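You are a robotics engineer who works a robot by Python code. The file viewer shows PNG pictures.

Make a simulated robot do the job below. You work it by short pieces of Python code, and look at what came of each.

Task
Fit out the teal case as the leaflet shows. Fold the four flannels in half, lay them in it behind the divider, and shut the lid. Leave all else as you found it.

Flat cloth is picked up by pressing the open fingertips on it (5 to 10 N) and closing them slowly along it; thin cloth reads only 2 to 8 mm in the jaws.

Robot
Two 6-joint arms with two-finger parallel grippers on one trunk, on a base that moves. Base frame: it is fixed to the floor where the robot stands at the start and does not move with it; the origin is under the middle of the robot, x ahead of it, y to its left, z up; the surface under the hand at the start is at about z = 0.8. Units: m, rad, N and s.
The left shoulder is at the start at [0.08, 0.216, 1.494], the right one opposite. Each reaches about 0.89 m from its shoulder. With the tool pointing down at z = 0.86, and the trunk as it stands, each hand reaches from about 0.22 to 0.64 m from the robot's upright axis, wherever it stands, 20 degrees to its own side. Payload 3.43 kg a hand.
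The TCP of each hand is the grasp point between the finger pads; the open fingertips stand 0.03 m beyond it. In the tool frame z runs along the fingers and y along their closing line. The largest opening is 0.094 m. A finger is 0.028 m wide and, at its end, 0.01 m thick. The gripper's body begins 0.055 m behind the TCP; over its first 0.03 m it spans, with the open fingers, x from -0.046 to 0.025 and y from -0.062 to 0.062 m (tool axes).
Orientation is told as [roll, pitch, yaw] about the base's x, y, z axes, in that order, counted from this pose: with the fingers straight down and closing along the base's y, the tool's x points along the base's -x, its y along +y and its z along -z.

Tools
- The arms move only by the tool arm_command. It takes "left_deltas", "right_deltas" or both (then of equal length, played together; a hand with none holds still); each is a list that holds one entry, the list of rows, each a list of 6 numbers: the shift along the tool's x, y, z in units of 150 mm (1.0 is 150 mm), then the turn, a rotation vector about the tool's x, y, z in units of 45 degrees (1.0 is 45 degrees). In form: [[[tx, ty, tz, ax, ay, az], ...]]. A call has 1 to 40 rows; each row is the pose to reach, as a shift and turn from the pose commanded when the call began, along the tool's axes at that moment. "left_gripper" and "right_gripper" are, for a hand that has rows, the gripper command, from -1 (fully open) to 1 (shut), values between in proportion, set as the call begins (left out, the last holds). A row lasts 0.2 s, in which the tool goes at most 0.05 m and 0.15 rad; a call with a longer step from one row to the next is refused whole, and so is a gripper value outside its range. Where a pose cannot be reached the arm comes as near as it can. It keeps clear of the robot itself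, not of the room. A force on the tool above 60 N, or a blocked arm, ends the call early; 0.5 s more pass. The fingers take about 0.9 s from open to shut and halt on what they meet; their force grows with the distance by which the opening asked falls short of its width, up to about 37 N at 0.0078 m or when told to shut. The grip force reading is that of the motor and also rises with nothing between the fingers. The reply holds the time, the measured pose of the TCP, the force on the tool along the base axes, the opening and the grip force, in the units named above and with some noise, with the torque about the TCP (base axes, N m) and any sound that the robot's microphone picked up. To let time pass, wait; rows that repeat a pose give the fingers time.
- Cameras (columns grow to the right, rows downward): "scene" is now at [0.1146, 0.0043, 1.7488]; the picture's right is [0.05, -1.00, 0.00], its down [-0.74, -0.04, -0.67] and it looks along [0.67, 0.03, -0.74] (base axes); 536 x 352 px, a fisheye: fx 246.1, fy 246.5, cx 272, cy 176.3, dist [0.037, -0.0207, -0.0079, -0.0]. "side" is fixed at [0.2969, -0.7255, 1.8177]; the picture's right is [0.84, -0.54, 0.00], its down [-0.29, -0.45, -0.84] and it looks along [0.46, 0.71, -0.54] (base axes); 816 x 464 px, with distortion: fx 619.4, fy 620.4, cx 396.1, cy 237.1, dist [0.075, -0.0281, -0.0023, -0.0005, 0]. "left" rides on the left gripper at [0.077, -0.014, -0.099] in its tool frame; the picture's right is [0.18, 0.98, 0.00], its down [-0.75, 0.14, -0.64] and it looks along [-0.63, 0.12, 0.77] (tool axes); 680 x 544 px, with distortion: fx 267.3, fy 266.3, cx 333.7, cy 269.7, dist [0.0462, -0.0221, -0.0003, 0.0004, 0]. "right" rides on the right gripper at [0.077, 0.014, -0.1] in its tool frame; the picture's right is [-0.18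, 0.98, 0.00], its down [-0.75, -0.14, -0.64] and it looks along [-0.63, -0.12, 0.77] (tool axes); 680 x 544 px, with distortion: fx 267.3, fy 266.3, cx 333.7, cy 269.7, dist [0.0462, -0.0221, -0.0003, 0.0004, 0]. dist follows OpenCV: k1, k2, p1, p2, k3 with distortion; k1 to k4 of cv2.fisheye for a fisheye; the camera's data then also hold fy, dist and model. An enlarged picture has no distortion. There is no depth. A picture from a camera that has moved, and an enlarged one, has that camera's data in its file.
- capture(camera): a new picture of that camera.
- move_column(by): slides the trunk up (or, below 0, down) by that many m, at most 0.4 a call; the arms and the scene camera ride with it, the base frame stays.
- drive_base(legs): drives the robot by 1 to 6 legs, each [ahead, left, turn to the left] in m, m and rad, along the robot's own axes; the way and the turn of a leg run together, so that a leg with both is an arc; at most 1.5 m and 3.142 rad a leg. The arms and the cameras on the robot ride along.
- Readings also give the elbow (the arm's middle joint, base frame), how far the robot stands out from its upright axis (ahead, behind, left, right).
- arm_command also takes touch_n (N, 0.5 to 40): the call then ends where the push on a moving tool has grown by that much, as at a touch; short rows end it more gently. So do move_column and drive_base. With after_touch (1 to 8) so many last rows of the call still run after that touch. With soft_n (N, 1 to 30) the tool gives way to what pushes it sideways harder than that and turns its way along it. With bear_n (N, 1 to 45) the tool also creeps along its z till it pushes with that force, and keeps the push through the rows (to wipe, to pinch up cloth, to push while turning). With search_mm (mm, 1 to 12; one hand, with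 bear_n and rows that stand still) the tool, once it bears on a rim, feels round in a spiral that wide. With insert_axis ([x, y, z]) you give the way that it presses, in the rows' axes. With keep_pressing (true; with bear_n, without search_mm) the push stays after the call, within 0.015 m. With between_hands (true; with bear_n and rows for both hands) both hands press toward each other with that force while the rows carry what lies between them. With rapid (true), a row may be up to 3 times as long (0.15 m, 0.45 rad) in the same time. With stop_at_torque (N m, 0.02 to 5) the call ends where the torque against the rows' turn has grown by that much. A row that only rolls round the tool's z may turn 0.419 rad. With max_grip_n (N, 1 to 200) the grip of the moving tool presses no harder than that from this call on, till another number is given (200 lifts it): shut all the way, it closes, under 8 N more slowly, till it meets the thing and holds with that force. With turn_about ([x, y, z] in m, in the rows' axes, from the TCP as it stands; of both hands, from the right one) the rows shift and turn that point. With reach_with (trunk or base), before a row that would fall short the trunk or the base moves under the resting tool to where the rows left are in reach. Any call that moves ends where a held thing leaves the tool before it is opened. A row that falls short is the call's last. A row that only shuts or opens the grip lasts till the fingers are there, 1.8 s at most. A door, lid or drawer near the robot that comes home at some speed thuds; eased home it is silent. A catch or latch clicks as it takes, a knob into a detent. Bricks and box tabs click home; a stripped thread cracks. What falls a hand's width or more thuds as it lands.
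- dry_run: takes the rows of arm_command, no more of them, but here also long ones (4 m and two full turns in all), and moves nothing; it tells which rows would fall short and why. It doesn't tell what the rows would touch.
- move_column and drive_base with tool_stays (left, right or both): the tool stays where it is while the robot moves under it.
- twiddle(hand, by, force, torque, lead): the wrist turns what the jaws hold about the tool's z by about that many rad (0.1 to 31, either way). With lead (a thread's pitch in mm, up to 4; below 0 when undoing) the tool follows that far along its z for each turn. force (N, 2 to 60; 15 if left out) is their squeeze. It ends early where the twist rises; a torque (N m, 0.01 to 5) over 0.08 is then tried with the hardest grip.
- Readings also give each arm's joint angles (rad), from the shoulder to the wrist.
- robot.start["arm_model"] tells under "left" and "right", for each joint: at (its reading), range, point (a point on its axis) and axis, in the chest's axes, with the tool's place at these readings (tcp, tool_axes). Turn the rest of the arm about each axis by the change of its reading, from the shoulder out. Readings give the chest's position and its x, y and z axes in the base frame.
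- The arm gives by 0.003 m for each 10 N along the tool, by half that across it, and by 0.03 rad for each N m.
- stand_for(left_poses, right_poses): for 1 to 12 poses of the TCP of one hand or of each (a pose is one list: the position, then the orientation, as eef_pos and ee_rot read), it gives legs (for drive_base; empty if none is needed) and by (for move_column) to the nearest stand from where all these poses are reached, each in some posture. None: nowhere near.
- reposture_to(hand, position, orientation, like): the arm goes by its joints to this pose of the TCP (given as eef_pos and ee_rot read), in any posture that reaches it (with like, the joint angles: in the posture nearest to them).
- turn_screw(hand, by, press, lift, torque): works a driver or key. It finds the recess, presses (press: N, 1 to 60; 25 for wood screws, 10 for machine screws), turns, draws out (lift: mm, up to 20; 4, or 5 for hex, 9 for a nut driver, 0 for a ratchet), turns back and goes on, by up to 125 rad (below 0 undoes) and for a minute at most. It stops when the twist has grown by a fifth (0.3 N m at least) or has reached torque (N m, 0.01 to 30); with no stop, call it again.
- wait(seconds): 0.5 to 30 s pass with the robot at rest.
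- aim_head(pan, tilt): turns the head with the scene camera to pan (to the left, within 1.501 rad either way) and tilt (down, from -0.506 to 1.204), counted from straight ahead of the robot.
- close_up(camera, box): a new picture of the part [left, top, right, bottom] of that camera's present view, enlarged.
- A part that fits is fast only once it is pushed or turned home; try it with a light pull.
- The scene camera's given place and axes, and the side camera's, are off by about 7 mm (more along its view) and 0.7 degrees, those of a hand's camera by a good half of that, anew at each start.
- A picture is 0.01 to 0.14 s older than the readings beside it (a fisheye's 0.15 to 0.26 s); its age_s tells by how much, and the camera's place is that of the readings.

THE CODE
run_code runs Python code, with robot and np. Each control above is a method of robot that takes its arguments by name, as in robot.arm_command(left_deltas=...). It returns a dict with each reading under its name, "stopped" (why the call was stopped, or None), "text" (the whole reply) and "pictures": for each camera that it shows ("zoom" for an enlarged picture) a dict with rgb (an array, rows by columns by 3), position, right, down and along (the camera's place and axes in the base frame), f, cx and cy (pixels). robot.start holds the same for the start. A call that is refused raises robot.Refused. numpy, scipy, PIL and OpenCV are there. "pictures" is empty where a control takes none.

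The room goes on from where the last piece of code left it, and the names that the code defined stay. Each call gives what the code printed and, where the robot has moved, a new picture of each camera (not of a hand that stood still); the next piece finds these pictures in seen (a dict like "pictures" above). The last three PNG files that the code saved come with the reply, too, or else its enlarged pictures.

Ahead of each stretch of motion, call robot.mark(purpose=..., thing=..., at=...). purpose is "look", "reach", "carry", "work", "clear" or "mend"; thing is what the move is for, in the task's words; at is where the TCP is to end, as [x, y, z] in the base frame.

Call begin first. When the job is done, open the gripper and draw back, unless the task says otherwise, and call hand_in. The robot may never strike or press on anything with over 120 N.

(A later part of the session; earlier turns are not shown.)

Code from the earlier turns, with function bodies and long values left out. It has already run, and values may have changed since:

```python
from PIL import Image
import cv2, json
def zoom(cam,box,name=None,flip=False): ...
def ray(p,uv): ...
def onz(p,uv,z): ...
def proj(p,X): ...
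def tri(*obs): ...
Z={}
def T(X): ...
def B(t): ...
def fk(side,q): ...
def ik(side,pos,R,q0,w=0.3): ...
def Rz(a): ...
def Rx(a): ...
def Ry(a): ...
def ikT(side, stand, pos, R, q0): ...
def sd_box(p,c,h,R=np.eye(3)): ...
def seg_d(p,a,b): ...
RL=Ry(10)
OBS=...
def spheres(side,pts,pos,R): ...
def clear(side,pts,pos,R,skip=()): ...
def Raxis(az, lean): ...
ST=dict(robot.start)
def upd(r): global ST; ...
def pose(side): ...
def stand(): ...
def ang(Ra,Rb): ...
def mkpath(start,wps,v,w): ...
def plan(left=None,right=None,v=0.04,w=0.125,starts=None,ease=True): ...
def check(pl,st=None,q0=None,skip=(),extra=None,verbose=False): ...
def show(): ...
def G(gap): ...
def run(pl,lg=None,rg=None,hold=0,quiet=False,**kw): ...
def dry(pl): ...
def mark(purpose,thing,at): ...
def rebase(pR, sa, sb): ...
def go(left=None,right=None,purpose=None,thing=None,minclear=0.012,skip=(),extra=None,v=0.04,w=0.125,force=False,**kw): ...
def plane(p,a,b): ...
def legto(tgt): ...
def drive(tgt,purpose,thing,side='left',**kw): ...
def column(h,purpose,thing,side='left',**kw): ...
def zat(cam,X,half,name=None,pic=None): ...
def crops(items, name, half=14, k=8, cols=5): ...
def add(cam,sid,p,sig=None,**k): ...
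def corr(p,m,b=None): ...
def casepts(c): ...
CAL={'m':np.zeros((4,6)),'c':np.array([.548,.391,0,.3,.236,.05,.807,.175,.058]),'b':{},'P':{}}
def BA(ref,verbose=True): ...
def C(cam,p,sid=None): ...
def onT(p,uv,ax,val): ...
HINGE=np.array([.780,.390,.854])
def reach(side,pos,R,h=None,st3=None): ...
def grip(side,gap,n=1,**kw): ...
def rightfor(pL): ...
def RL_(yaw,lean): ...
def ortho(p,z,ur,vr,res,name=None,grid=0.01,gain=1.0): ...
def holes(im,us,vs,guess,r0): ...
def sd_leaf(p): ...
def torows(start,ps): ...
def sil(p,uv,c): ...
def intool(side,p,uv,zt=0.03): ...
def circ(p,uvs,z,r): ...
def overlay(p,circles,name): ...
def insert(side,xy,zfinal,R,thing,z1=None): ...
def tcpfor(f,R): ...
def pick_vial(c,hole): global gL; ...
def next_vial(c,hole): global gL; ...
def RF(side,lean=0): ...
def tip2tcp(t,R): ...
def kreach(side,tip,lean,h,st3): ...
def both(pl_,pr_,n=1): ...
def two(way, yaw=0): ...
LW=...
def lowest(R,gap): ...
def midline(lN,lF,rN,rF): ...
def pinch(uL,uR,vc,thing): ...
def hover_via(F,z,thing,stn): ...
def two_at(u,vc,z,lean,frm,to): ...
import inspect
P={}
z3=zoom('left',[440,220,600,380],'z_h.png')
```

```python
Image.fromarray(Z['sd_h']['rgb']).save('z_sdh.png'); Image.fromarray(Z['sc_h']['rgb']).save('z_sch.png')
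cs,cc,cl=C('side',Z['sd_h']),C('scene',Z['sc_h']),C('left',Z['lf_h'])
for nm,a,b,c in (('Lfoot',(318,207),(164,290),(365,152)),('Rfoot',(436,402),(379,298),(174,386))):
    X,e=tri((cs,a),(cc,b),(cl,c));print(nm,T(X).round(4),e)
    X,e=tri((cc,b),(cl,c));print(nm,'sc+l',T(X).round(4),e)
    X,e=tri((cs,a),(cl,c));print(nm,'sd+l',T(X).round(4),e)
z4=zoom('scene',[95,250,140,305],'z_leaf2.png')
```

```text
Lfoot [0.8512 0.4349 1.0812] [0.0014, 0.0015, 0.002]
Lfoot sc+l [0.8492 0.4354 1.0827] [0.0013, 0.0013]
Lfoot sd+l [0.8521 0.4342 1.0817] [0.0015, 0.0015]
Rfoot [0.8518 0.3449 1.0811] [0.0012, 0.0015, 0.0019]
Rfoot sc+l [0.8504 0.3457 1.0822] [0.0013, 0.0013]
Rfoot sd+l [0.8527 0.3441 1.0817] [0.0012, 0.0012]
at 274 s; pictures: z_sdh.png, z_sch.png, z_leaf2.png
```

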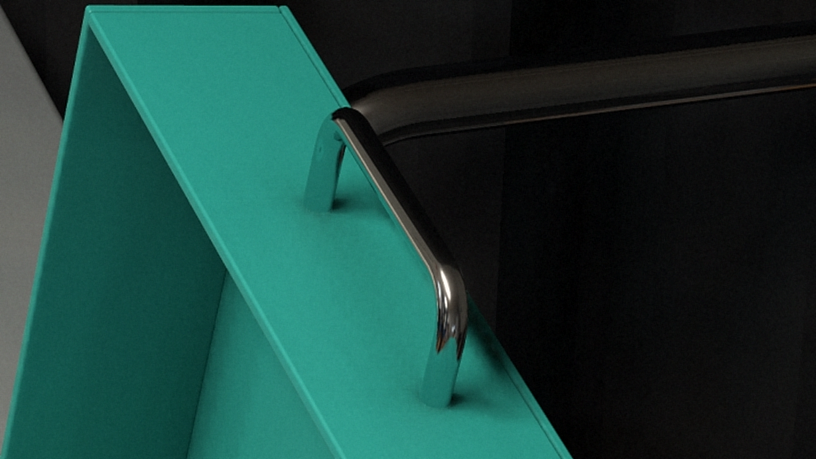

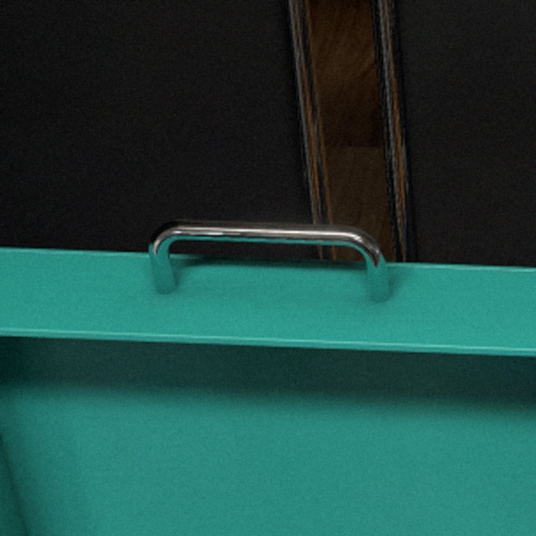

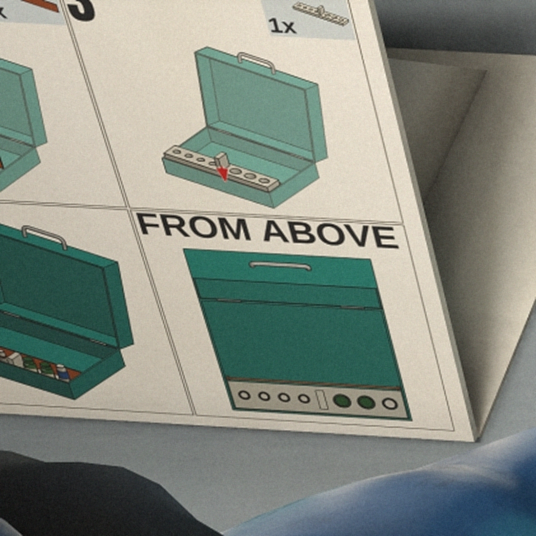

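```python
def line2(p,uv):
    o,d=ray(p,uv);o=T(o);d=T(d);n=np.array([-d[2],d[0]]);n/=np.linalg.norm(n);return n,n@o[[0,2]]
def isect(obs):
    A=np.array([line2(p,uv)[0] for p,uv in obs]);b=np.array([line2(p,uv)[1] for p,uv in obs])
    x=np.linalg.lstsq(A,b,rcond=None)[0];return x.round(4),(A@x-b).round(4)
print(isect([(cs,(392,190)),(cc,(268,232)),(cl,(385,347))]))
print(isect([(cc,(268,232)),(cl,(385,347))]))
print(isect([(cs,(392,190)),(cl,(385,347))]))
# overlay
def ov(p,pts,name):
    im=p['rgb'].copy()
    for X in pts:
        uv=proj(p,B(X))[0];cv2.circle(im,(int(round(uv[0])),int(round(uv[1]))),3,(255,0,0),-1)
    Image.fromarray(im).save(name)
bx=isect([(cs,(392,190)),(cc,(268,232)),(cl,(385,347))])[0]
pts=[[bx[0],v,bx[1]] for v in (.355,.37,.39,.41,.425)]+[[.8512,.435,1.0815],[.8515,.345,1.0815]]
ov(cs,pts,'o1.png');ov(cl,pts,'o2.png')
Z['lf_hinge']=zoom('left',[280,30,380,130],'o3.png')
```

```text
(array([0.8551, 1.1121]), array([-0.0006,  0.0009, -0.0003]))
(array([0.8532, 1.1127]), array([0., 0.]))
(array([0.8556, 1.1124]), array([-0., -0.]))
at 274 s; pictures: o1.png, o2.png, o3.png
```

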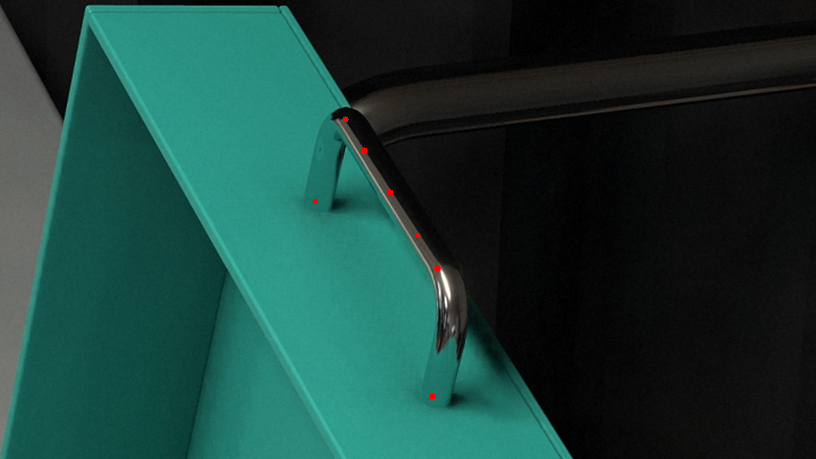

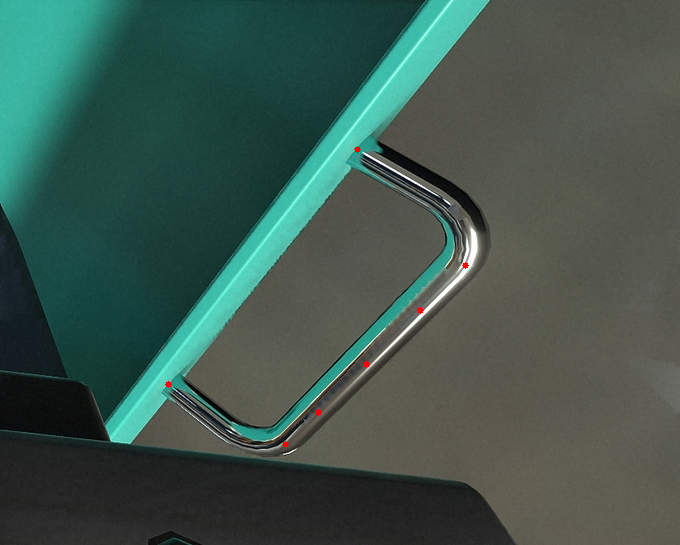

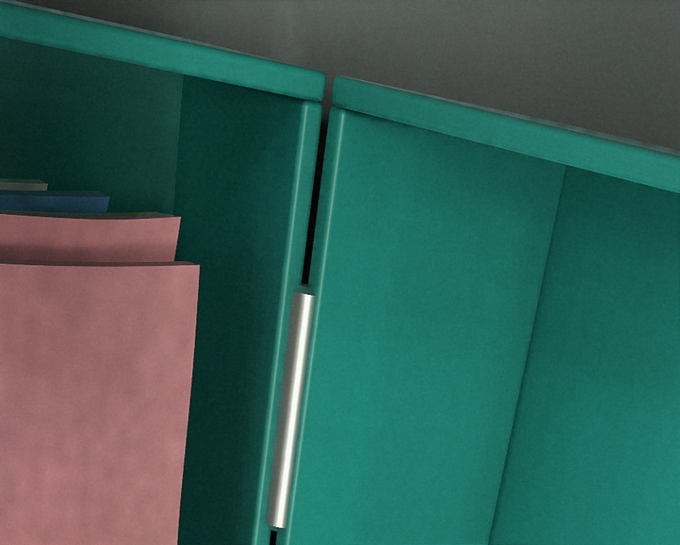

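```python
uv=proj(C('scene',P['scene']),B([.781,.39,.855]))[0];print(uv)
Z['sc_hinge']=zoom('scene',[int(uv[0])-45,int(uv[1])-30,int(uv[0])+45,int(uv[1])+30],'o1.png')
uv=proj(C('side',P['side']),B([.781,.39,.855]))[0];print(uv)
Z['sd_hinge']=zoom('side',[int(uv[0])-90,int(uv[1])-55,int(uv[0])+90,int(uv[1])+65],'o2.png')
```

```text
[222.2186 212.1964]
[393.2541 344.8625]
at 274 s; pictures: o1.png, o2.png
```

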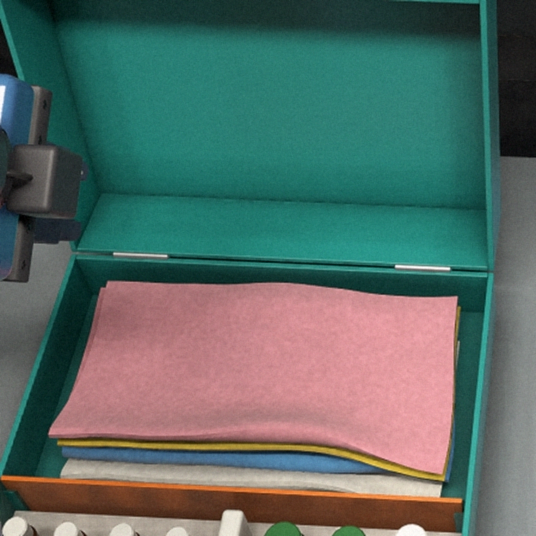

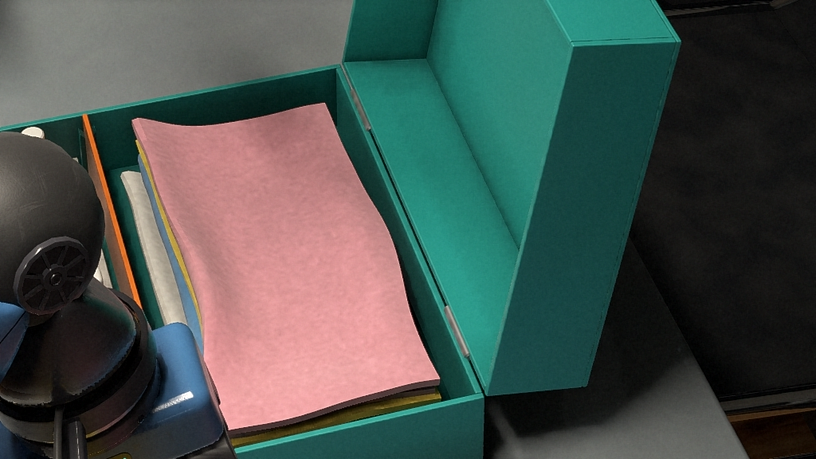

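```python
hs,hc,hl=C('side',Z['sd_hinge']),C('scene',Z['sc_hinge']),C('left',Z['lf_hinge'])
for o in ([(hs,(353,93)),(hc,(113,255)),(hl,(304,294))],[(hs,(369,129)),(hc,(167,256)),(hl,(278,527))],[(hs,(447,306)),(hc,(395,266.5))],[(hs,(467,355)),(hc,(450,269))]):
    X,e=tri(*o);print(T(X).round(4),e)
# lid corners
for o in ([(hs,(572,43))],):
    print(onT(hs,(572,43),1,.241).round(4),onT(hs,(680,40),1,.241).round(4),onT(hs,(487,394),1,.241).round(4),onT(hs,(586,387),1,.241).round(4))
print(LW)
print(ST['left_joint angles'])
print([j['range'] for j in robot.start['arm_model']['left']['joints']] if 'joints' in robot.start['arm_model']['left'] else robot.start['arm_model']['left'])
```

```text
[0.7787 0.5078 0.855 ] [0.0009, 0.0017, 0.0014]
[0.7787 0.4696 0.8567] [0.0008, 0.0013, 0.0011]
[0.78   0.311  0.8555] [0.0005, 0.0005]
[0.7799 0.2725 0.8554] [0.0002, 0.0002]
[0.8203 0.241  1.0884] [0.8777 0.241  1.0776] [0.7814 0.241  0.8569] [0.8384 0.241  0.8454]
[(array([0.0575, 0.    , 0.117 ]), array([0.002, 0.148, 0.117])), (array([0.0295, 0.1465, 0.117 ]), array([0.0295, 0.0015, 0.117 ])), (array([ 0.0295, -0.1465,  0.117 ]), array([0.0295, 0.0015, 0.117 ])), (array([0.0295, 0.    , 0.0015]), array([0.0295, 0.148 , 0.0015])), (array([0.0295, 0.    , 0.2325]), array([0.0295, 0.148 , 0.0015]))]
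[0.262, 0.166, 0.0, 2.169, 0.136, -1.826, -1.77]
{'at': [0.14591, 0.44785, 0.0, 1.5495, 0.0, -1.99701, -0.14573], 'range': [[-1.8675, 1.8675], [-1.15192, 2.16421], [0.0, 0.0], [0.03491, 2.56563], [-2.86234, 2.86234], [-2.00713, 2.00713], [-3.00197, 3.00197]], 'point': [[0.0797, 0.2156, 0.1021], [0.0797, 0.2156, 0.0002], [0.1263, 0.2224, -0.0978], [0.268, 0.2433, -0.3104], [0.3747, 0.259, -0.302], [0.5692, 0.2875, -0.2127], [0.5692, 0.2876, -0.2827]], 'axis': [[-0.0002, 0.0, 1.0], [0.1455, -0.9894, 0.0], [0.0, 0.0, 0.0], [0.1455, -0.9894, 0.0], [-0.9007, -0.1324, -0.4138], [0.1455, -0.9894, 0.0], [-0.0005, -0.0001, 1.0]], 'slides': [False, False, False, False, False, False, False], 'tcp': [0.5693, 0.2876, -0.4177], 'tool_axes': [[-1.0, -0.0002, -0.0005], [-0.0002, 1.0, 0.0001], [0.0005, 0.0001, -1.0]]}
at 274 s; pictures: none, as the robot has not moved
```

```python
HG=np.array([.7795,.39,.8556]);BAR=np.array([.855,.39,1.1123]);OPEN=99.9
def rotl(a):
    a=np.radians(a);return np.array([[np.cos(a),0,-np.sin(a)],[0,1,0],[np.sin(a),0,np.cos(a)]])
def barat(a): return HG+rotl(a)@(BAR-HG)
def hp(a,lean,d=.013):
    R=RF('left',lean);return barat(a)-d*R[:,2],R
print(barat(OPEN))
for a,ls in ((0,(0,5,10,15,20)),(30,(15,20,25,30)),(60,(30,35,40)),(OPEN,(45,50,55,60,65,70))):
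    for l in ls:
        p,R=hp(a,l);q,e,pts=ikT('left',stand(),p,R,ST['left_joint angles'])
        t=robot.dry_run(left_deltas=[torows(pose('left'),[(p,R)])])['text']
        print(a,l,p.round(3),'SHORT' if 'would fall' in t else 'ok',round(e,4),q.round(2),'elbow',pts[3].round(3),clear('left',pts,p,R,('lid','handle'))[:2])
```

```text
[0.5136 0.39   0.8858]
0 0 [0.855 0.39  1.125] SHORT 0.0059 [ 0.02  0.96  0.    1.05  0.   -2.   -1.59] elbow [0.556 0.384 1.227] [(0.247, 'leaf', 'upper'), (0.298, 'bottles', 'upper')]
0 5 [0.854 0.39  1.125] SHORT 0.0 [ 0.02  0.88  0.    1.2   0.   -2.   -1.59] elbow [0.542 0.384 1.204] [(0.234, 'leaf', 'upper'), (0.276, 'bottles', 'upper')]
0 10 [0.853 0.39  1.125] ok 0.0 [ 0.02  0.83  0.    1.31  0.   -1.97 -1.59] elbow [0.53  0.384 1.187] [(0.226, 'leaf', 'upper'), (0.26, 'bottles', 'upper')]
0 15 [0.852 0.39  1.125] ok 0.0 [ 0.02  0.77  0.    1.41  0.01 -1.92 -1.59] elbow [0.517 0.384 1.171] [(0.22, 'leaf', 'upper'), (0.245, 'bottles', 'upper')]
0 20 [0.851 0.39  1.125] ok 0.0 [ 0.02  0.72  0.    1.5   0.01 -1.86 -1.59] elbow [0.504 0.383 1.157] [(0.216, 'leaf', 'upper'), (0.233, 'bottles', 'upper')]
30 15 [0.713 0.39  1.128] SHORT 0.0496 [ 0.03  0.38  0.    1.99  0.01 -2.   -1.6 ] elbow [0.408 0.382 1.083] [(0.202, 'bottles', 'upper'), (0.207, 'case', 'upper')]
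30 20 [0.712 0.39  1.128] SHORT 0.0313 [ 0.03  0.36  0.    2.06  0.01 -2.   -1.59] elbow [0.402 0.382 1.08 ] [(0.203, 'bottles', 'upper'), (0.208, 'case', 'upper')]
30 25 [0.711 0.39  1.127] SHORT 0.0128 [ 0.03  0.35  0.    2.12  0.02 -2.   -1.59] elbow [0.396 0.382 1.077] [(0.204, 'bottles', 'upper'), (0.208, 'case', 'upper')]
30 30 [0.71  0.39  1.127] ok 0.0 [ 0.03  0.32  0.    2.18  0.02 -1.97 -1.59] elbow [0.387 0.382 1.073] [(0.207, 'bottles', 'upper'), (0.21, 'case', 'upper')]
60 30 [0.588 0.39  1.061] ok 0.0 [ 0.05 -0.11  0.    2.46  0.03 -1.83 -1.61] elbow [0.234 0.377 1.041] [(0.159, 'leaf', 'cam'), (0.2, 'table', 'upper')]
60 35 [0.587 0.39  1.06 ] ok 0.0 [ 0.05 -0.18  0.    2.49  0.03 -1.7  -1.61] elbow [0.21  0.376 1.042] [(0.156, 'leaf', 'cam'), (0.208, 'bottles', 'body')]
60 40 [0.587 0.39  1.059] ok 0.0 [ 0.05 -0.25  0.    2.5   0.04 -1.56 -1.62] elbow [0.185 0.374 1.045] [(0.154, 'leaf', 'cam'), (0.2, 'bottles', 'body')]
99.9 45 [0.504 0.39  0.895] ok 0.0 [ 0.1  -0.66  0.    2.17  0.11 -0.73 -1.73] elbow [0.047 0.357 1.096] [(0.088, 'table', 'body'), (0.113, 'case', 'body')]
99.9 50 [0.504 0.39  0.894] ok 0.0 [ 0.11 -0.69  0.    2.13  0.16 -0.58 -1.78] elbow [0.038 0.353 1.102] [(0.08, 'table', 'body'), (0.113, 'case', 'body')]
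99.9 55 [0.503 0.39  0.893] ok 0.0 [ 0.13 -0.71  0.    2.09  0.26 -0.44 -1.88] elbow [0.033 0.35  1.106] [(0.072, 'table', 'body'), (0.112, 'case', 'body')]
99.9 60 [0.502 0.39  0.892] ok 0.0 [ 0.14 -0.72  0.    2.04  0.43 -0.31 -2.06] elbow [0.029 0.346 1.109] [(0.064, 'table', 'body'), (0.112, 'case', 'body')]
99.9 65 [0.502 0.39  0.891] ok 0.0 [ 0.16 -0.72  0.    1.99  0.85 -0.2  -2.48] elbow [0.029 0.342 1.11 ] [(0.056, 'table', 'body'), (0.111, 'case', 'body')]
99.9 70 [0.501 0.39  0.89 ] SHORT 0.0097 [ 0.01 -0.72  0.    1.93 -2.86 -0.01  1.28] elbow [0.026 0.373 1.109] [(0.049, 'table', 'body'), (0.11, 'case', 'body')]
at 274 s; pictures: scene, side
```

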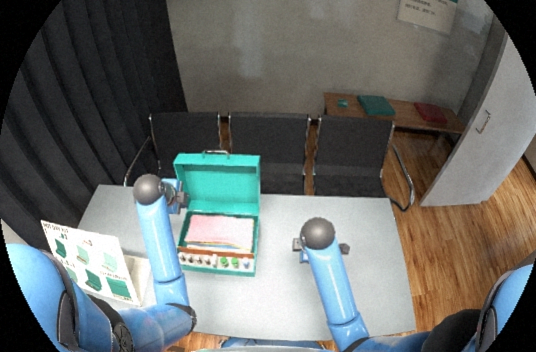

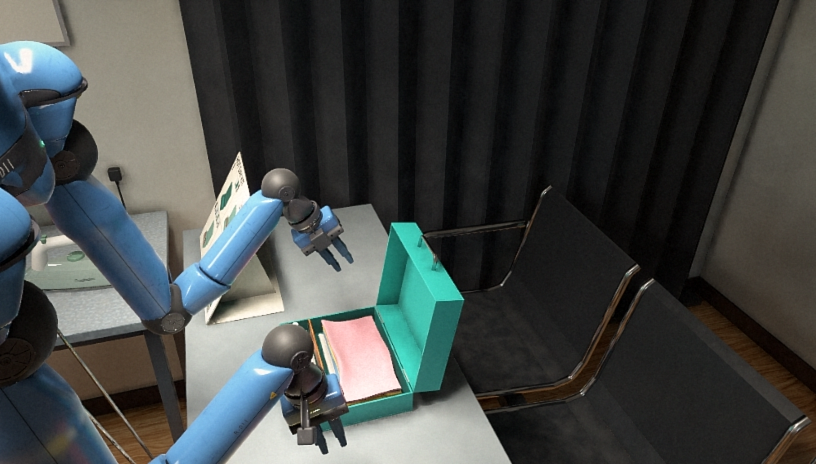

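```python
OBS['handle']=lambda p:seg_d(p,np.array([.855,.346,1.1123]),np.array([.855,.435,1.1123]))-.004
def fingers(p,R,gap):
    L=[]
    for s in (-1,1):
        for z in np.linspace(-.05,.03,33):
            th=.010+(.03-z)*.15
            for y in (gap/2,gap/2+th):
                for x in (-.014,0,.014): L.append([x,s*y,z])
    return np.array(L)@R.T+p
L0=24
pg,Rg=hp(0,L0)
ppre=pg-.038*Rg[:,2]
wps=[(np.array([.745,.425,1.148]),RF('left',38)),(np.array([.805,.395,1.170]),RF('left',29)),(ppre+[0,0,.002],RF('left',25)),(pg-.018*Rg[:,2],Rg),(pg,Rg)]
pl=plan(left=wps,v=0.03)
q=np.array(ST['left_joint angles'])
for p,R in pl['left']:
    q,e,pts=ikT('left',stand(),p,R,q);F=fingers(p,R,.022)
    print(p.round(3),round(e,4),q.round(2),'lid',OBS['lid'](F).min().round(4),'bar',OBS['handle'](F).min().round(4),clear('left',pts,p,R)[0])
print(robot.dry_run(left_deltas=[torows(pose('left'),pl['left'])])['text'][:400])
```

```text
[0.687 0.463 1.084] 0.0 [ 0.24  0.19  0.    2.18  0.13 -1.84 -1.75] lid 0.1004 bar 0.138 (0.135, 'lid', 'body')
[0.702 0.452 1.108] 0.0 [ 0.2   0.25  0.    2.18  0.12 -1.86 -1.71] lid 0.0848 bar 0.1161 (0.142, 'lid', 'body')
[0.72  0.44  1.128] 0.0 [ 0.17  0.3   0.    2.17  0.1  -1.86 -1.68] lid 0.0734 bar 0.0967 (0.147, 'handle', 'body')
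[0.739 0.428 1.144] 0.0 [ 0.13  0.35  0.    2.14  0.09 -1.84 -1.66] lid 0.0674 bar 0.0795 (0.147, 'handle', 'body')
[0.761 0.415 1.157] 0.0 [ 0.09  0.43  0.    2.06  0.06 -1.88 -1.63] lid 0.0638 bar 0.0637 (0.142, 'handle', 'body')
[0.786 0.402 1.167] 0.0 [ 0.05  0.54  0.    1.94  0.03 -1.93 -1.61] lid 0.0586 bar 0.0495 (0.137, 'handle', 'body')
[0.813 0.393 1.169] 0.0 [ 0.03  0.63  0.    1.8   0.02 -1.94 -1.59] lid 0.0497 bar 0.0357 (0.121, 'handle', 'body')
[0.837 0.39  1.156] 0.0 [ 0.02  0.69  0.    1.65  0.01 -1.91 -1.59] lid 0.0371 bar 0.0156 (0.099, 'handle', 'body')
[0.845 0.39  1.135] 0.0 [ 0.02  0.68  0.    1.59  0.01 -1.85 -1.59] lid 0.0172 bar 0.0069 (0.076, 'handle', 'body')
[0.85  0.39  1.124] 0.0 [ 0.02  0.67  0.    1.56  0.01 -1.81 -1.59] lid 0.0076 bar 0.007 (0.064, 'handle', 'body')
every row is in reach
at 274 s; pictures: scene, side
```

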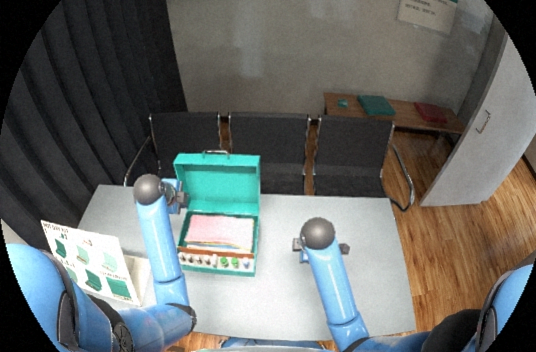

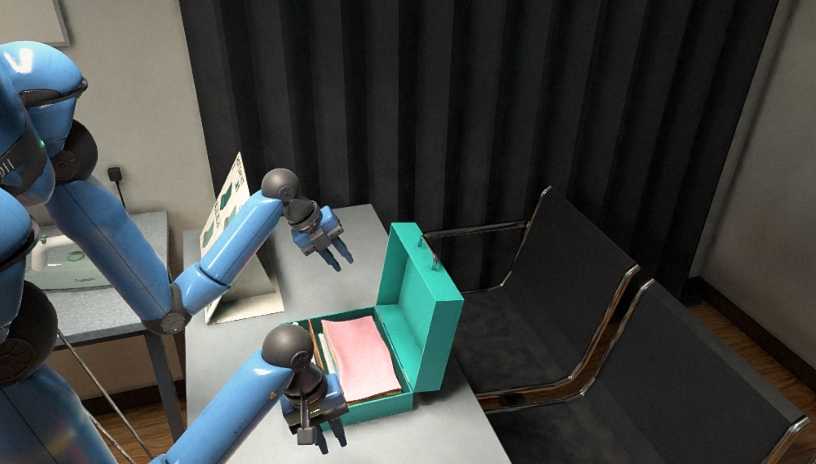

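```python
rows=pl['left'][:7]+[(np.array([.829,.390,1.164]),RF('left',26)),(pg-.032*Rg[:,2],RF('left',24.5)),(pg-.021*Rg[:,2],Rg),(pg-.011*Rg[:,2],Rg),(pg-.004*Rg[:,2],Rg),(pg,Rg)]
print(robot.dry_run(left_deltas=[torows(pose('left'),rows)])['text'][:200])
mark('reach','lid handle',pg)
r=run({'left':rows})
Z['g1']=zoom('left',[220,130,480,340],'o1.png')
Z['g2']=zoom('side',[380,190,480,280],'o2.png')
```

```text
every row is in reach
["left joints allow a turn about the tool's z of: [1.396, -4.538]"]
left: [0.8495 0.3906 1.1241] F[-0.   0.8  2.4] gap 0.0218 grip 0.1
right: [0.5788 0.0799 0.985 ] F[ 0.6  1.  -0.6] gap 0.0218 grip 0.1 | stand [0.16  0.161 0.253 1.405] stopped None
at 276 s; pictures: scene, left, side, o1.png, o2.png
```

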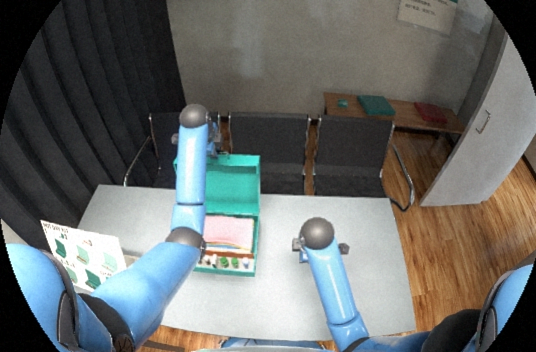

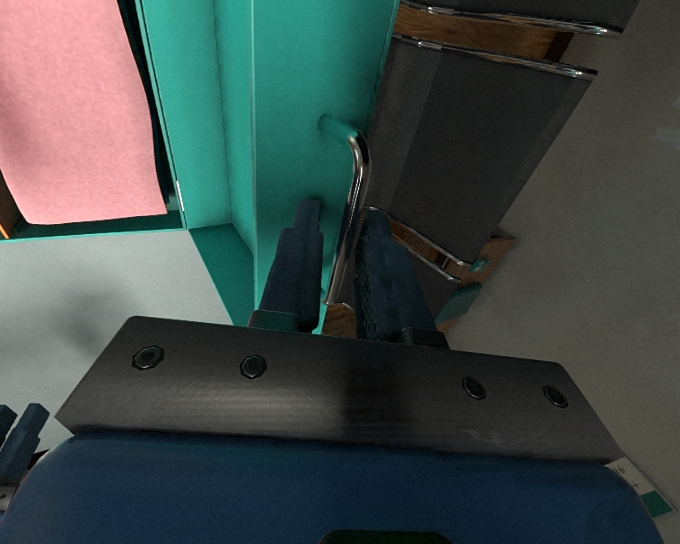

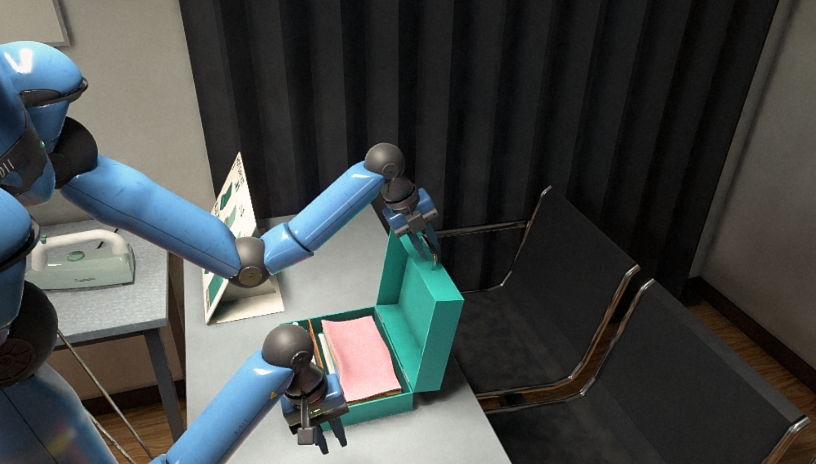

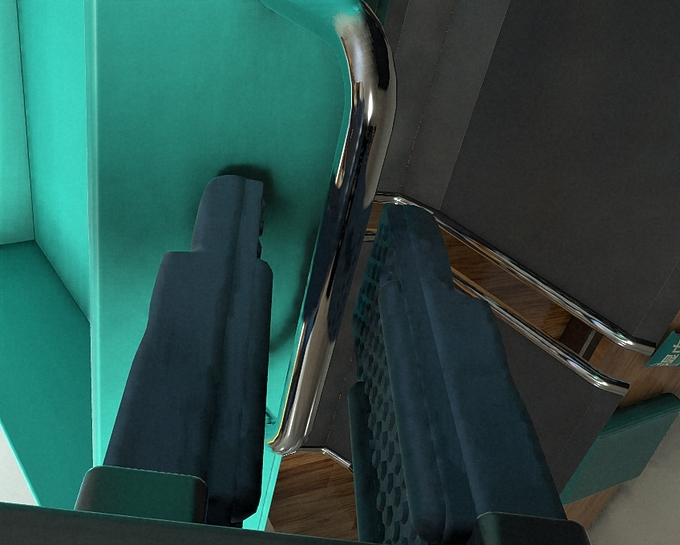

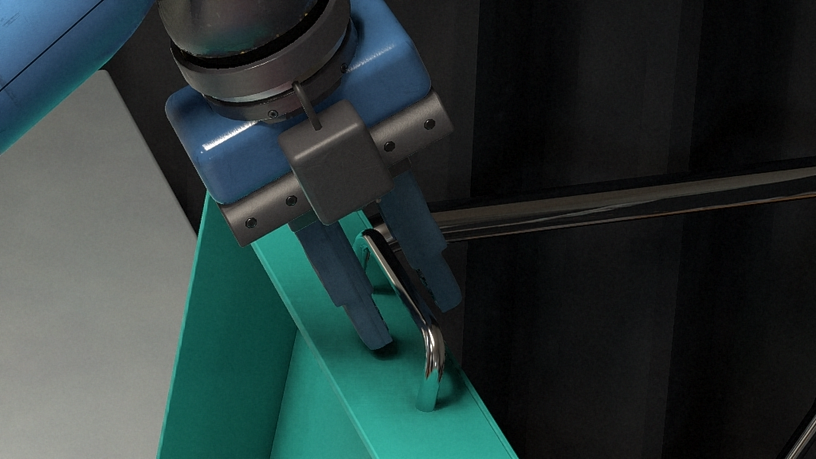

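```python
mark('work','lid',hp(OPEN,52)[0])
r=grip('left',0.0,n=1,max_grip_n=12)
def leanat(a): return np.interp(a,[0,30,60,OPEN],[24,35,43,52])
p0,R0=pose('left');off=p0-pg;print(off)
angs=np.r_[1.5,4.5,np.arange(9,84,5.0),83.5,87.5,90.5,93,95]
sw=[(hp(a,leanat(a))[0]+off*[0,1,0],RF('left',leanat(a))) for a in angs]
print(angs,len(sw))
print(robot.dry_run(left_deltas=[torows(pose('left'),sw+[hp(OPEN,52)])])['text'][:400])
Z['g1']=zoom('left',[220,130,480,340],'o1.png')
```

```text
["left joints allow a turn about the tool's z of: [1.396, -4.538]"]
left: [0.8494 0.3905 1.1247] F[1.6 1.  3.2] gap 0.0077 grip 17.5
right: [0.5787 0.0798 0.985 ] F[ 0.5  1.  -0.6] gap 0.0218 grip 0.1 | stand [0.16  0.161 0.253 1.405] stopped None
[-0.0004  0.0005  0.0005]
[ 1.5  4.5  9.  14.  19.  24.  29.  34.  39.  44.  49.  54.  59.  64.  69.  74.  79.  83.5 87.5 90.5 93.  95. ] 22
left hand would fall short: row 1, 2, 3, 4, 5, 6, 7, 8, 9, 10, 11, 12, 13, 14, 15, 16, 17, 18, 19, 20, 21, 22, 23 (row 1: joint 5 at its end (1 is at the shoulder); short by 0.003 m and 0.401 rad; no clear posture reaches the last pose from here; it does with the base 0.0 m ahead and -0.45 to the left; with reach_with the robot looks for a place from which the rows are in reach)
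at 278 s; pictures: scene, left, side, o1.png
```

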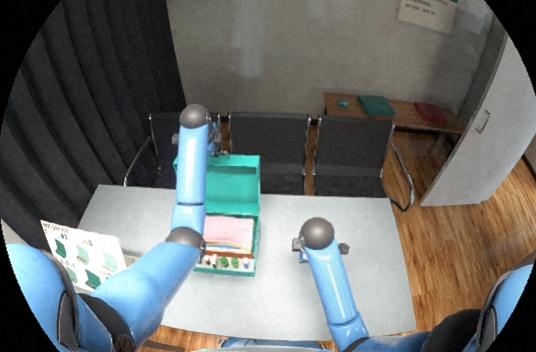

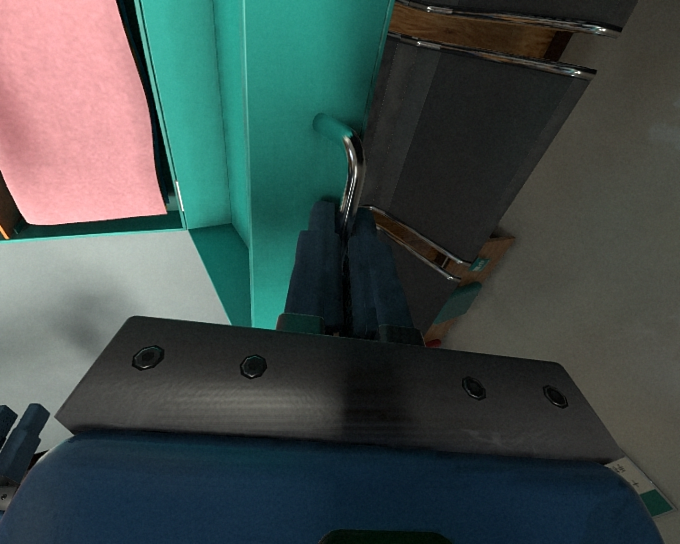

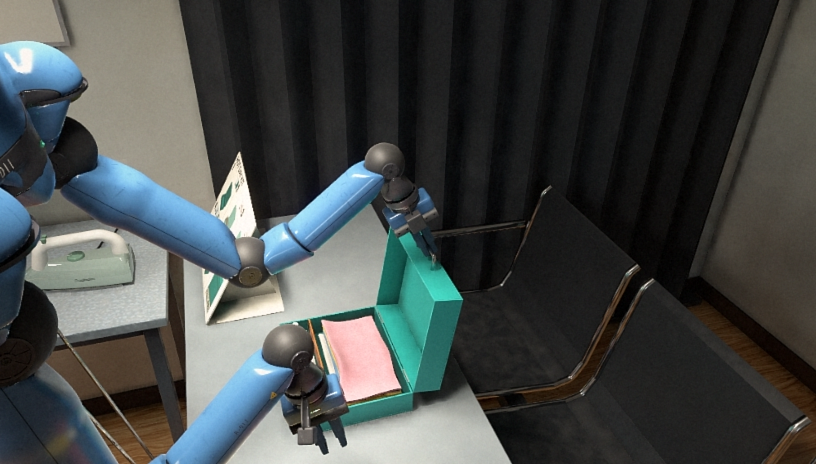

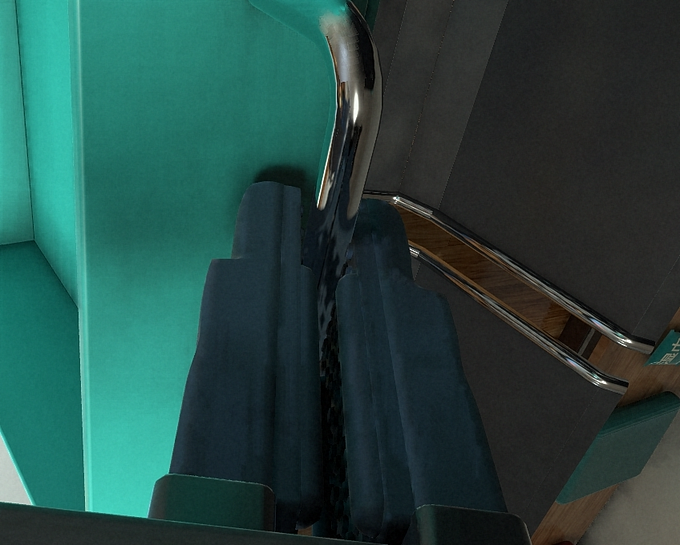

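```python
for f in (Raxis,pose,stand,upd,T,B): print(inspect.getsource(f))
print(RF('left',24).round(3));print(Rg.round(3));print(pose('left')[1].round(3));print(R0)
import types
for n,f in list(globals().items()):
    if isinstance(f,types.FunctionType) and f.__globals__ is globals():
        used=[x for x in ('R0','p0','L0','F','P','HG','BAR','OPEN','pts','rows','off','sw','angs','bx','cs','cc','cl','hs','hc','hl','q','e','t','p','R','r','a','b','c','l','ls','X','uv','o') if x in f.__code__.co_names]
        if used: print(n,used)
```

```text
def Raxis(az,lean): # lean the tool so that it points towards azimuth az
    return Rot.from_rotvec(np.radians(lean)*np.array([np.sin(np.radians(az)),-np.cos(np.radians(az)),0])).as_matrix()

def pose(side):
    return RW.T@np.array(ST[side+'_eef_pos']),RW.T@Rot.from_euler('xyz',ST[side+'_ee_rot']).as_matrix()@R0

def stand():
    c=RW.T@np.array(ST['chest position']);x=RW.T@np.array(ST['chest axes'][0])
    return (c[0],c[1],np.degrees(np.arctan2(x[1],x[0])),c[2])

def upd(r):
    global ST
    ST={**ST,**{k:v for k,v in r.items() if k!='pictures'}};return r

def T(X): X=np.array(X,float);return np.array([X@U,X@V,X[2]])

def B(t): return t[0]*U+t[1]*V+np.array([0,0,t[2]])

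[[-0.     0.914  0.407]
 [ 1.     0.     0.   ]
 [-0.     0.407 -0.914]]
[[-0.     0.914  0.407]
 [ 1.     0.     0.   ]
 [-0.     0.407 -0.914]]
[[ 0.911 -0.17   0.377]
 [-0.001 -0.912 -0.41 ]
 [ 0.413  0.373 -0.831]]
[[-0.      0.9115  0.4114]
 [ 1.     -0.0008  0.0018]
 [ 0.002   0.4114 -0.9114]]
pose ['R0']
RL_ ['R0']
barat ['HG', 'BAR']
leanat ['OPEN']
at 278 s; pictures: none, as the robot has not moved
```

```python
R0=np.diag([-1.,1.,-1.])
print(pose('left'))
print(robot.dry_run(left_deltas=[torows(pose('left'),sw+[hp(OPEN,52)])])['text'][:400])
print(np.array(torows(pose('left'),sw)).round(3))
qq=np.array(ST['left_joint angles'])
for a,(p_,R_) in zip(angs,sw):
    qq,e,pts=ikT('left',stand(),p_,R_,qq);print(a,round(e,4),qq.round(2),clear('left',pts,p_,R_,('lid','handle'))[0])
# where the bar lies in the fingers
g=C('left',Z['g1'])
pL,RLh=pose('left')
ov(g,[pL+RLh@np.array([x,0,.013]) for x in (-.014,0,.014,.025,.035)]+[pL+RLh@np.array([.014,y,.03]) for y in (-.004,.004)],'o1.png')
```

```text
(array([0.8494, 0.3905, 1.1247]), array([[-0.    ,  0.9115,  0.4114],
       [ 1.    , -0.0008,  0.0018],
       [ 0.002 ,  0.4114, -0.9114]]))
every row is in reach
[[ 0.    -0.036 -0.026 -0.006 -0.002 -0.001]
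 [ 0.    -0.111 -0.083 -0.03  -0.002 -0.001]
 [ 0.    -0.23  -0.161 -0.067 -0.002 -0.001]
 [ 0.    -0.369 -0.237 -0.108 -0.002 -0.001]
 [ 0.    -0.514 -0.3   -0.148 -0.002 -0.001]
 [ 0.    -0.663 -0.351 -0.189 -0.002 -0.001]
 [ 0.    -0.817 -0.389 -0.23  -0.002 -0.001]
 [ 0.    -0.973 -0.413 -0.262 -0.002 -0.001]
 [-0.    -1.13  -0.424 -0.291 -0.002 -0.001]
 [-0.    -1.287 -0.421 -0.321 -0.002 -0.001]
 [-0.    -1.444 -0.405 -0.351 -0.002 -0.001]
 [-0.001 -1.599 -0.375 -0.38  -0.002 -0.001]
 [-0.001 -1.751 -0.332 -0.41  -0.002 -0.001]
 [-0.001 -1.898 -0.276 -0.436 -0.002 -0.001]
 [-0.001 -2.039 -0.208 -0.461 -0.002 -0.001]
 [-0.001 -2.175 -0.128 -0.486 -0.002 -0.001]
 [-0.002 -2.302 -0.036 -0.511 -0.002 -0.001]
 [-0.002 -2.41   0.056 -0.533 -0.002 -0.001]
 [-0.002 -2.5    0.144 -0.554 -0.002 -0.001]
 [-0.002 -2.563  0.214 -0.569 -0.002 -0.001]
 [-0.003 -2.612  0.275 -0.581 -0.002 -0.002]
 [-0.003 -2.65   0.326 -0.591 -0.002 -0.002]]
1.5 0.0 [ 0.02  0.65  0.    1.6   0.01 -1.83 -1.59] (0.213, 'leaf', 'upper')
4.5 0.0 [ 0.02  0.62  0.    1.68  0.01 -1.85 -1.59] (0.212, 'leaf', 'upper')
9.0 0.0 [ 0.02  0.56  0.    1.79  0.01 -1.87 -1.59] (0.207, 'bottles', 'upper')
14.0 0.0 [ 0.03  0.49  0.    1.91  0.02 -1.89 -1.59] (0.202, 'bottles', 'upper')
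19.0 0.0 [ 0.03  0.43  0.    2.01  0.02 -1.9  -1.59] (0.201, 'bottles', 'upper')
24.0 0.0 [ 0.03  0.36  0.    2.11  0.02 -1.9  -1.59] (0.204, 'bottles', 'upper')
29.0 0.0 [ 0.03  0.28  0.    2.2   0.02 -1.88 -1.6 ] (0.205, 'table', 'upper')
34.0 0.0 [ 0.04  0.2   0.    2.28  0.03 -1.86 -1.6 ] (0.196, 'table', 'upper')
39.0 0.0 [ 0.04  0.12  0.    2.35  0.03 -1.82 -1.6 ] (0.189, 'table', 'upper')
44.0 0.0 [ 0.04  0.03  0.    2.41  0.03 -1.76 -1.6 ] (0.178, 'leaf', 'cam')
49.0 0.0 [ 0.05 -0.07  0.    2.46  0.03 -1.69 -1.61] (0.167, 'leaf', 'cam')
54.0 0.0 [ 0.05 -0.17  0.    2.49  0.04 -1.6  -1.61] (0.159, 'leaf', 'cam')
59.0 0.0 [ 0.06 -0.27  0.    2.5   0.04 -1.49 -1.62] (0.153, 'leaf', 'cam')
64.0 0.0 [ 0.07 -0.37  0.    2.5   0.05 -1.37 -1.63] (0.15, 'leaf', 'cam')
69.0 0.0 [ 0.07 -0.45  0.    2.49  0.06 -1.25 -1.65] (0.15, 'leaf', 'cam')
74.0 0.0 [ 0.08 -0.53  0.    2.46  0.07 -1.12 -1.66] (0.151, 'leaf', 'cam')
79.0 0.0 [ 0.09 -0.6   0.    2.41  0.08 -1.   -1.68] (0.151, 'leaf', 'cam')
83.5 0.0 [ 0.1  -0.64  0.    2.36  0.1  -0.89 -1.7 ] (0.148, 'bottles', 'body')
87.5 0.0 [ 0.11 -0.67  0.    2.31  0.12 -0.79 -1.73] (0.138, 'table', 'body')
90.5 0.0 [ 0.11 -0.68  0.    2.27  0.14 -0.72 -1.75] (0.123, 'table', 'body')
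93.0 0.0 [ 0.12 -0.69  0.    2.23  0.15 -0.67 -1.77] (0.111, 'table', 'body')
95.0 0.0 [ 0.12 -0.7   0.    2.2   0.17 -0.63 -1.78] (0.101, 'table', 'body')
at 278 s; pictures: scene, side, o1.png
```

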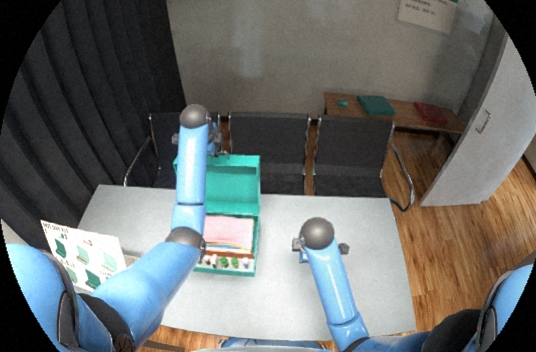

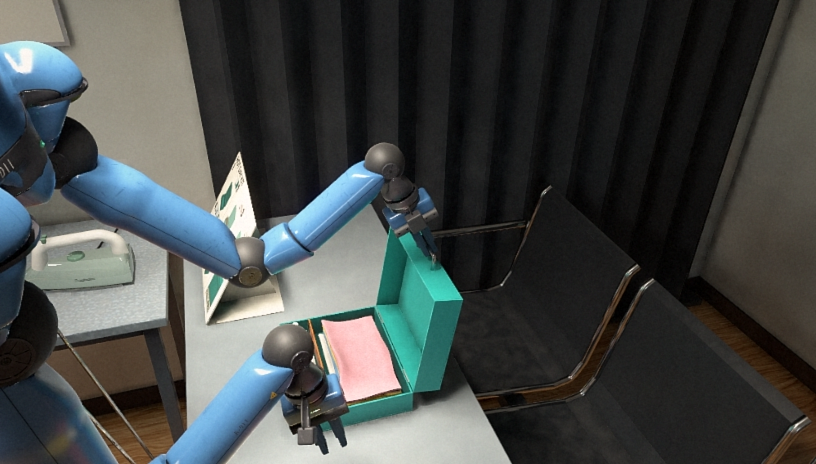

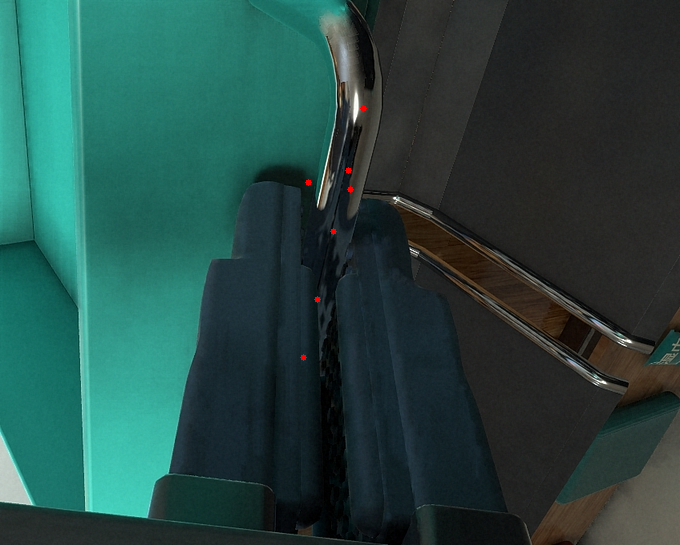

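```python
angs=np.r_[1,3,6,np.arange(10,83,4.5),86,89.5,92.5,94.5,95.8]
sw=[(hp(a,leanat(a))[0]+off*[0,1,0],RF('left',leanat(a))) for a in angs]
mark('work','lid',hp(OPEN,52)[0])
r=run({'left':sw})
print(r['text'])
Z['l1']=zoom('side',[250,280,450,440],'o1.png')
```

```text
["left joints allow a turn about the tool's z of: [1.222, -4.712]"]
left: [0.5057 0.3891 0.914 ] F[1.6 0.1 2.1] gap 0.0077 grip 17.8
right: [0.5788 0.0802 0.985 ] F[ 0.8  0.9 -0.7] gap 0.0218 grip 0.1 | stand [0.16  0.161 0.253 1.405] stopped None
time_s: 283.3
left_eef_pos: [0.5934, 0.2346, 0.914]
left_ee_rot: [0.89, -0.009, -1.845]
left_force: [1.6, -0.4, 2.1]
left_wrist_torque: [0.13, 0.28, 0.38]
left_finger_gap: 0.0077
left_gripper_force: 17.8
left_joint angles: [0.11, -0.7, 0.0, 2.194, 0.157, -0.613, -1.763]
left_elbow: [0.13, 0.33, 1.104]
right_eef_pos: [0.5785, -0.0825, 0.985]
right_ee_rot: [-0.244, 0.002, 1.292]
right_force: [1.0, 0.6, -0.7]
right_wrist_torque: [-0.04, 0.13, -0.02]
right_finger_gap: 0.0218
right_gripper_force: 0.1
right_joint angles: [-0.431, -0.014, 0.0, 2.159, -0.11, -1.922, -1.185]
right_elbow: [0.247, -0.114, 1.043]
left joints allow a turn about the tool's z of: [1.222, -4.712]
trunk travel left (down, up): [-0.737, 0.103]
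robot x, y, heading: [0.2002, 0.108, -0.27]
stands out: [0.45, 0.4, 0.36, 0.36]
chest position: [0.1979, 0.1109, 1.4053]
chest axes: [[0.9625, -0.2714, -0.0003], [0.2714, 0.9625, -0.0003], [0.0003, 0.0002, 1.0]]
head pan, tilt: [0.051, 0.836]
at 283 s; pictures: scene, left, side, o1.png
```

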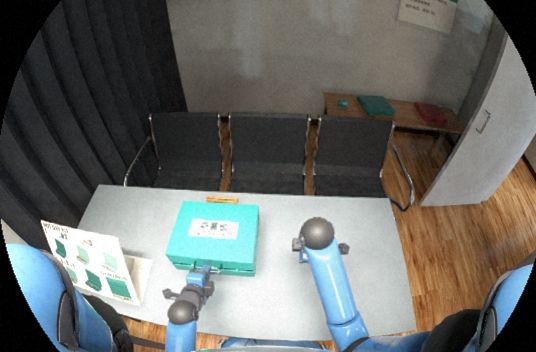

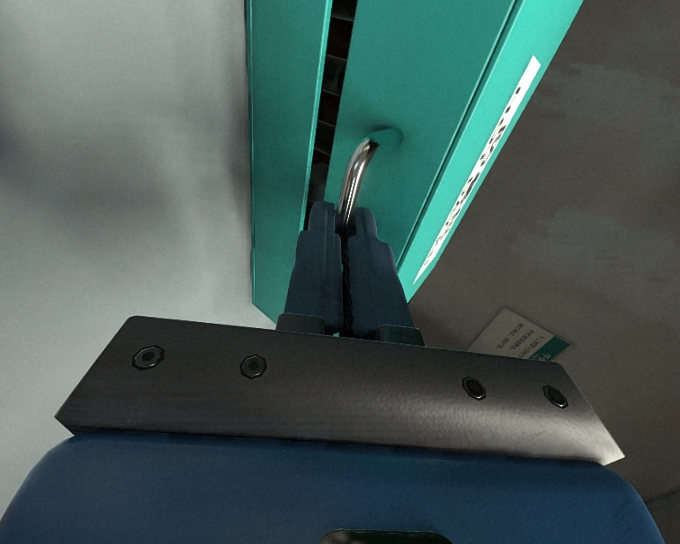

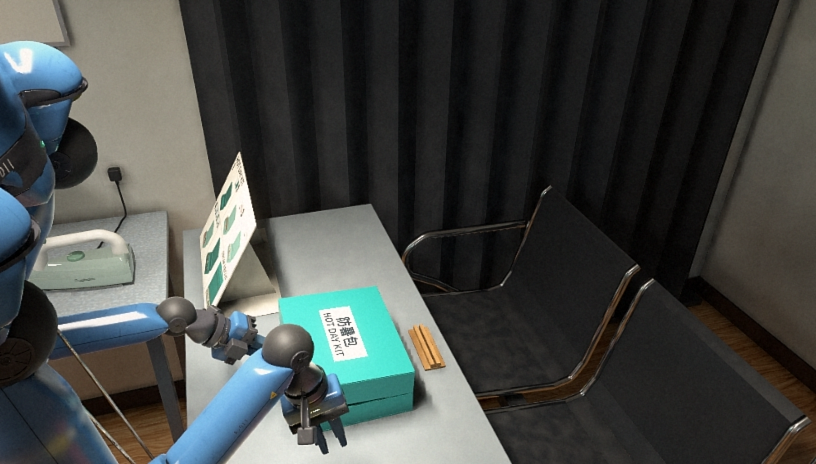

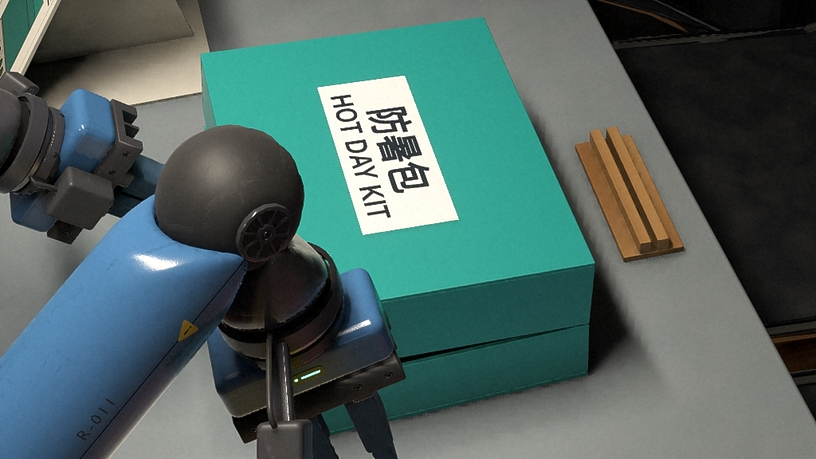

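```python
a2=np.array([96.6,97.4,98.2,98.8,99.3,99.7,100.1,100.5,100.9,101.3,101.7])
sw2=[(hp(a,leanat(a))[0],RF('left',leanat(a))) for a in a2]
mark('work','lid',hp(OPEN,52)[0])
r=run({'left':sw2},touch_n=8)
print(r['text'])
print('model shut TCP',hp(OPEN,52)[0])
Z['l2']=zoom('left',[220,0,480,340],'o1.png')
Z['l3']=zoom('side',[320,350,440,440],'o2.png')
```

```text
["left joints allow a turn about the tool's z of: [1.222, -4.712]", "stopped in row 4 (left hand): the force on the tool changed by as much as was asked; the commanded pose now lies on the row's line, as far along as the tool got"]
left: [0.5048 0.3891 0.9086] F[-1.3 -1.2  4.2] gap 0.0077 grip 18.1
right: [0.5781 0.0795 0.9851] F[ 0.8  0.2 -0.7] gap 0.0218 grip 0.0 | stand [0.159 0.16  0.253 1.405] stopped stopped in row 4 (left hand): the force on the tool changed by as much as was asked; the commanded pose now lies on the row's line, as far along as the tool got
time_s: 284.6
left_eef_pos: [0.5925, 0.2349, 0.9086]
left_ee_rot: [0.901, -0.005, -1.847]
left_force: [-1.6, -0.8, 4.2]
left_wrist_torque: [-0.18, 0.22, 0.14]
left_finger_gap: 0.0077
left_gripper_force: 18.1
left_joint angles: [0.115, -0.7, 0.0, 2.171, 0.173, -0.581, -1.784]
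left_elbow: [0.13, 0.329, 1.104]
right_eef_pos: [0.5776, -0.0829, 0.9851]
right_ee_rot: [-0.244, 0.002, 1.292]
right_force: [0.8, 0.0, -0.7]
right_wrist_torque: [0.01, 0.12, 0.05]
right_finger_gap: 0.0218
right_gripper_force: 0.0
right_joint angles: [-0.431, -0.014, 0.0, 2.159, -0.11, -1.922, -1.185]
right_elbow: [0.247, -0.114, 1.043]
left joints allow a turn about the tool's z of: [1.222, -4.712]
trunk travel left (down, up): [-0.737, 0.103]
robot x, y, heading: [0.2001, 0.1079, -0.27]
stands out: [0.45, 0.4, 0.36, 0.36]
chest position: [0.1967, 0.1103, 1.4052]
chest axes: [[0.9625, -0.2714, 0.0004], [0.2714, 0.9625, 0.0004], [-0.0005, -0.0003, 1.0]]
head pan, tilt: [0.051, 0.836]
stopped in row 4 (left hand): the force on the tool changed by as much as was asked; the commanded pose now lies on the row's line, as far along as the tool got
model shut TCP [0.5034 0.39   0.8938]
at 285 s; pictures: scene, left, side, o1.png, o2.png
```

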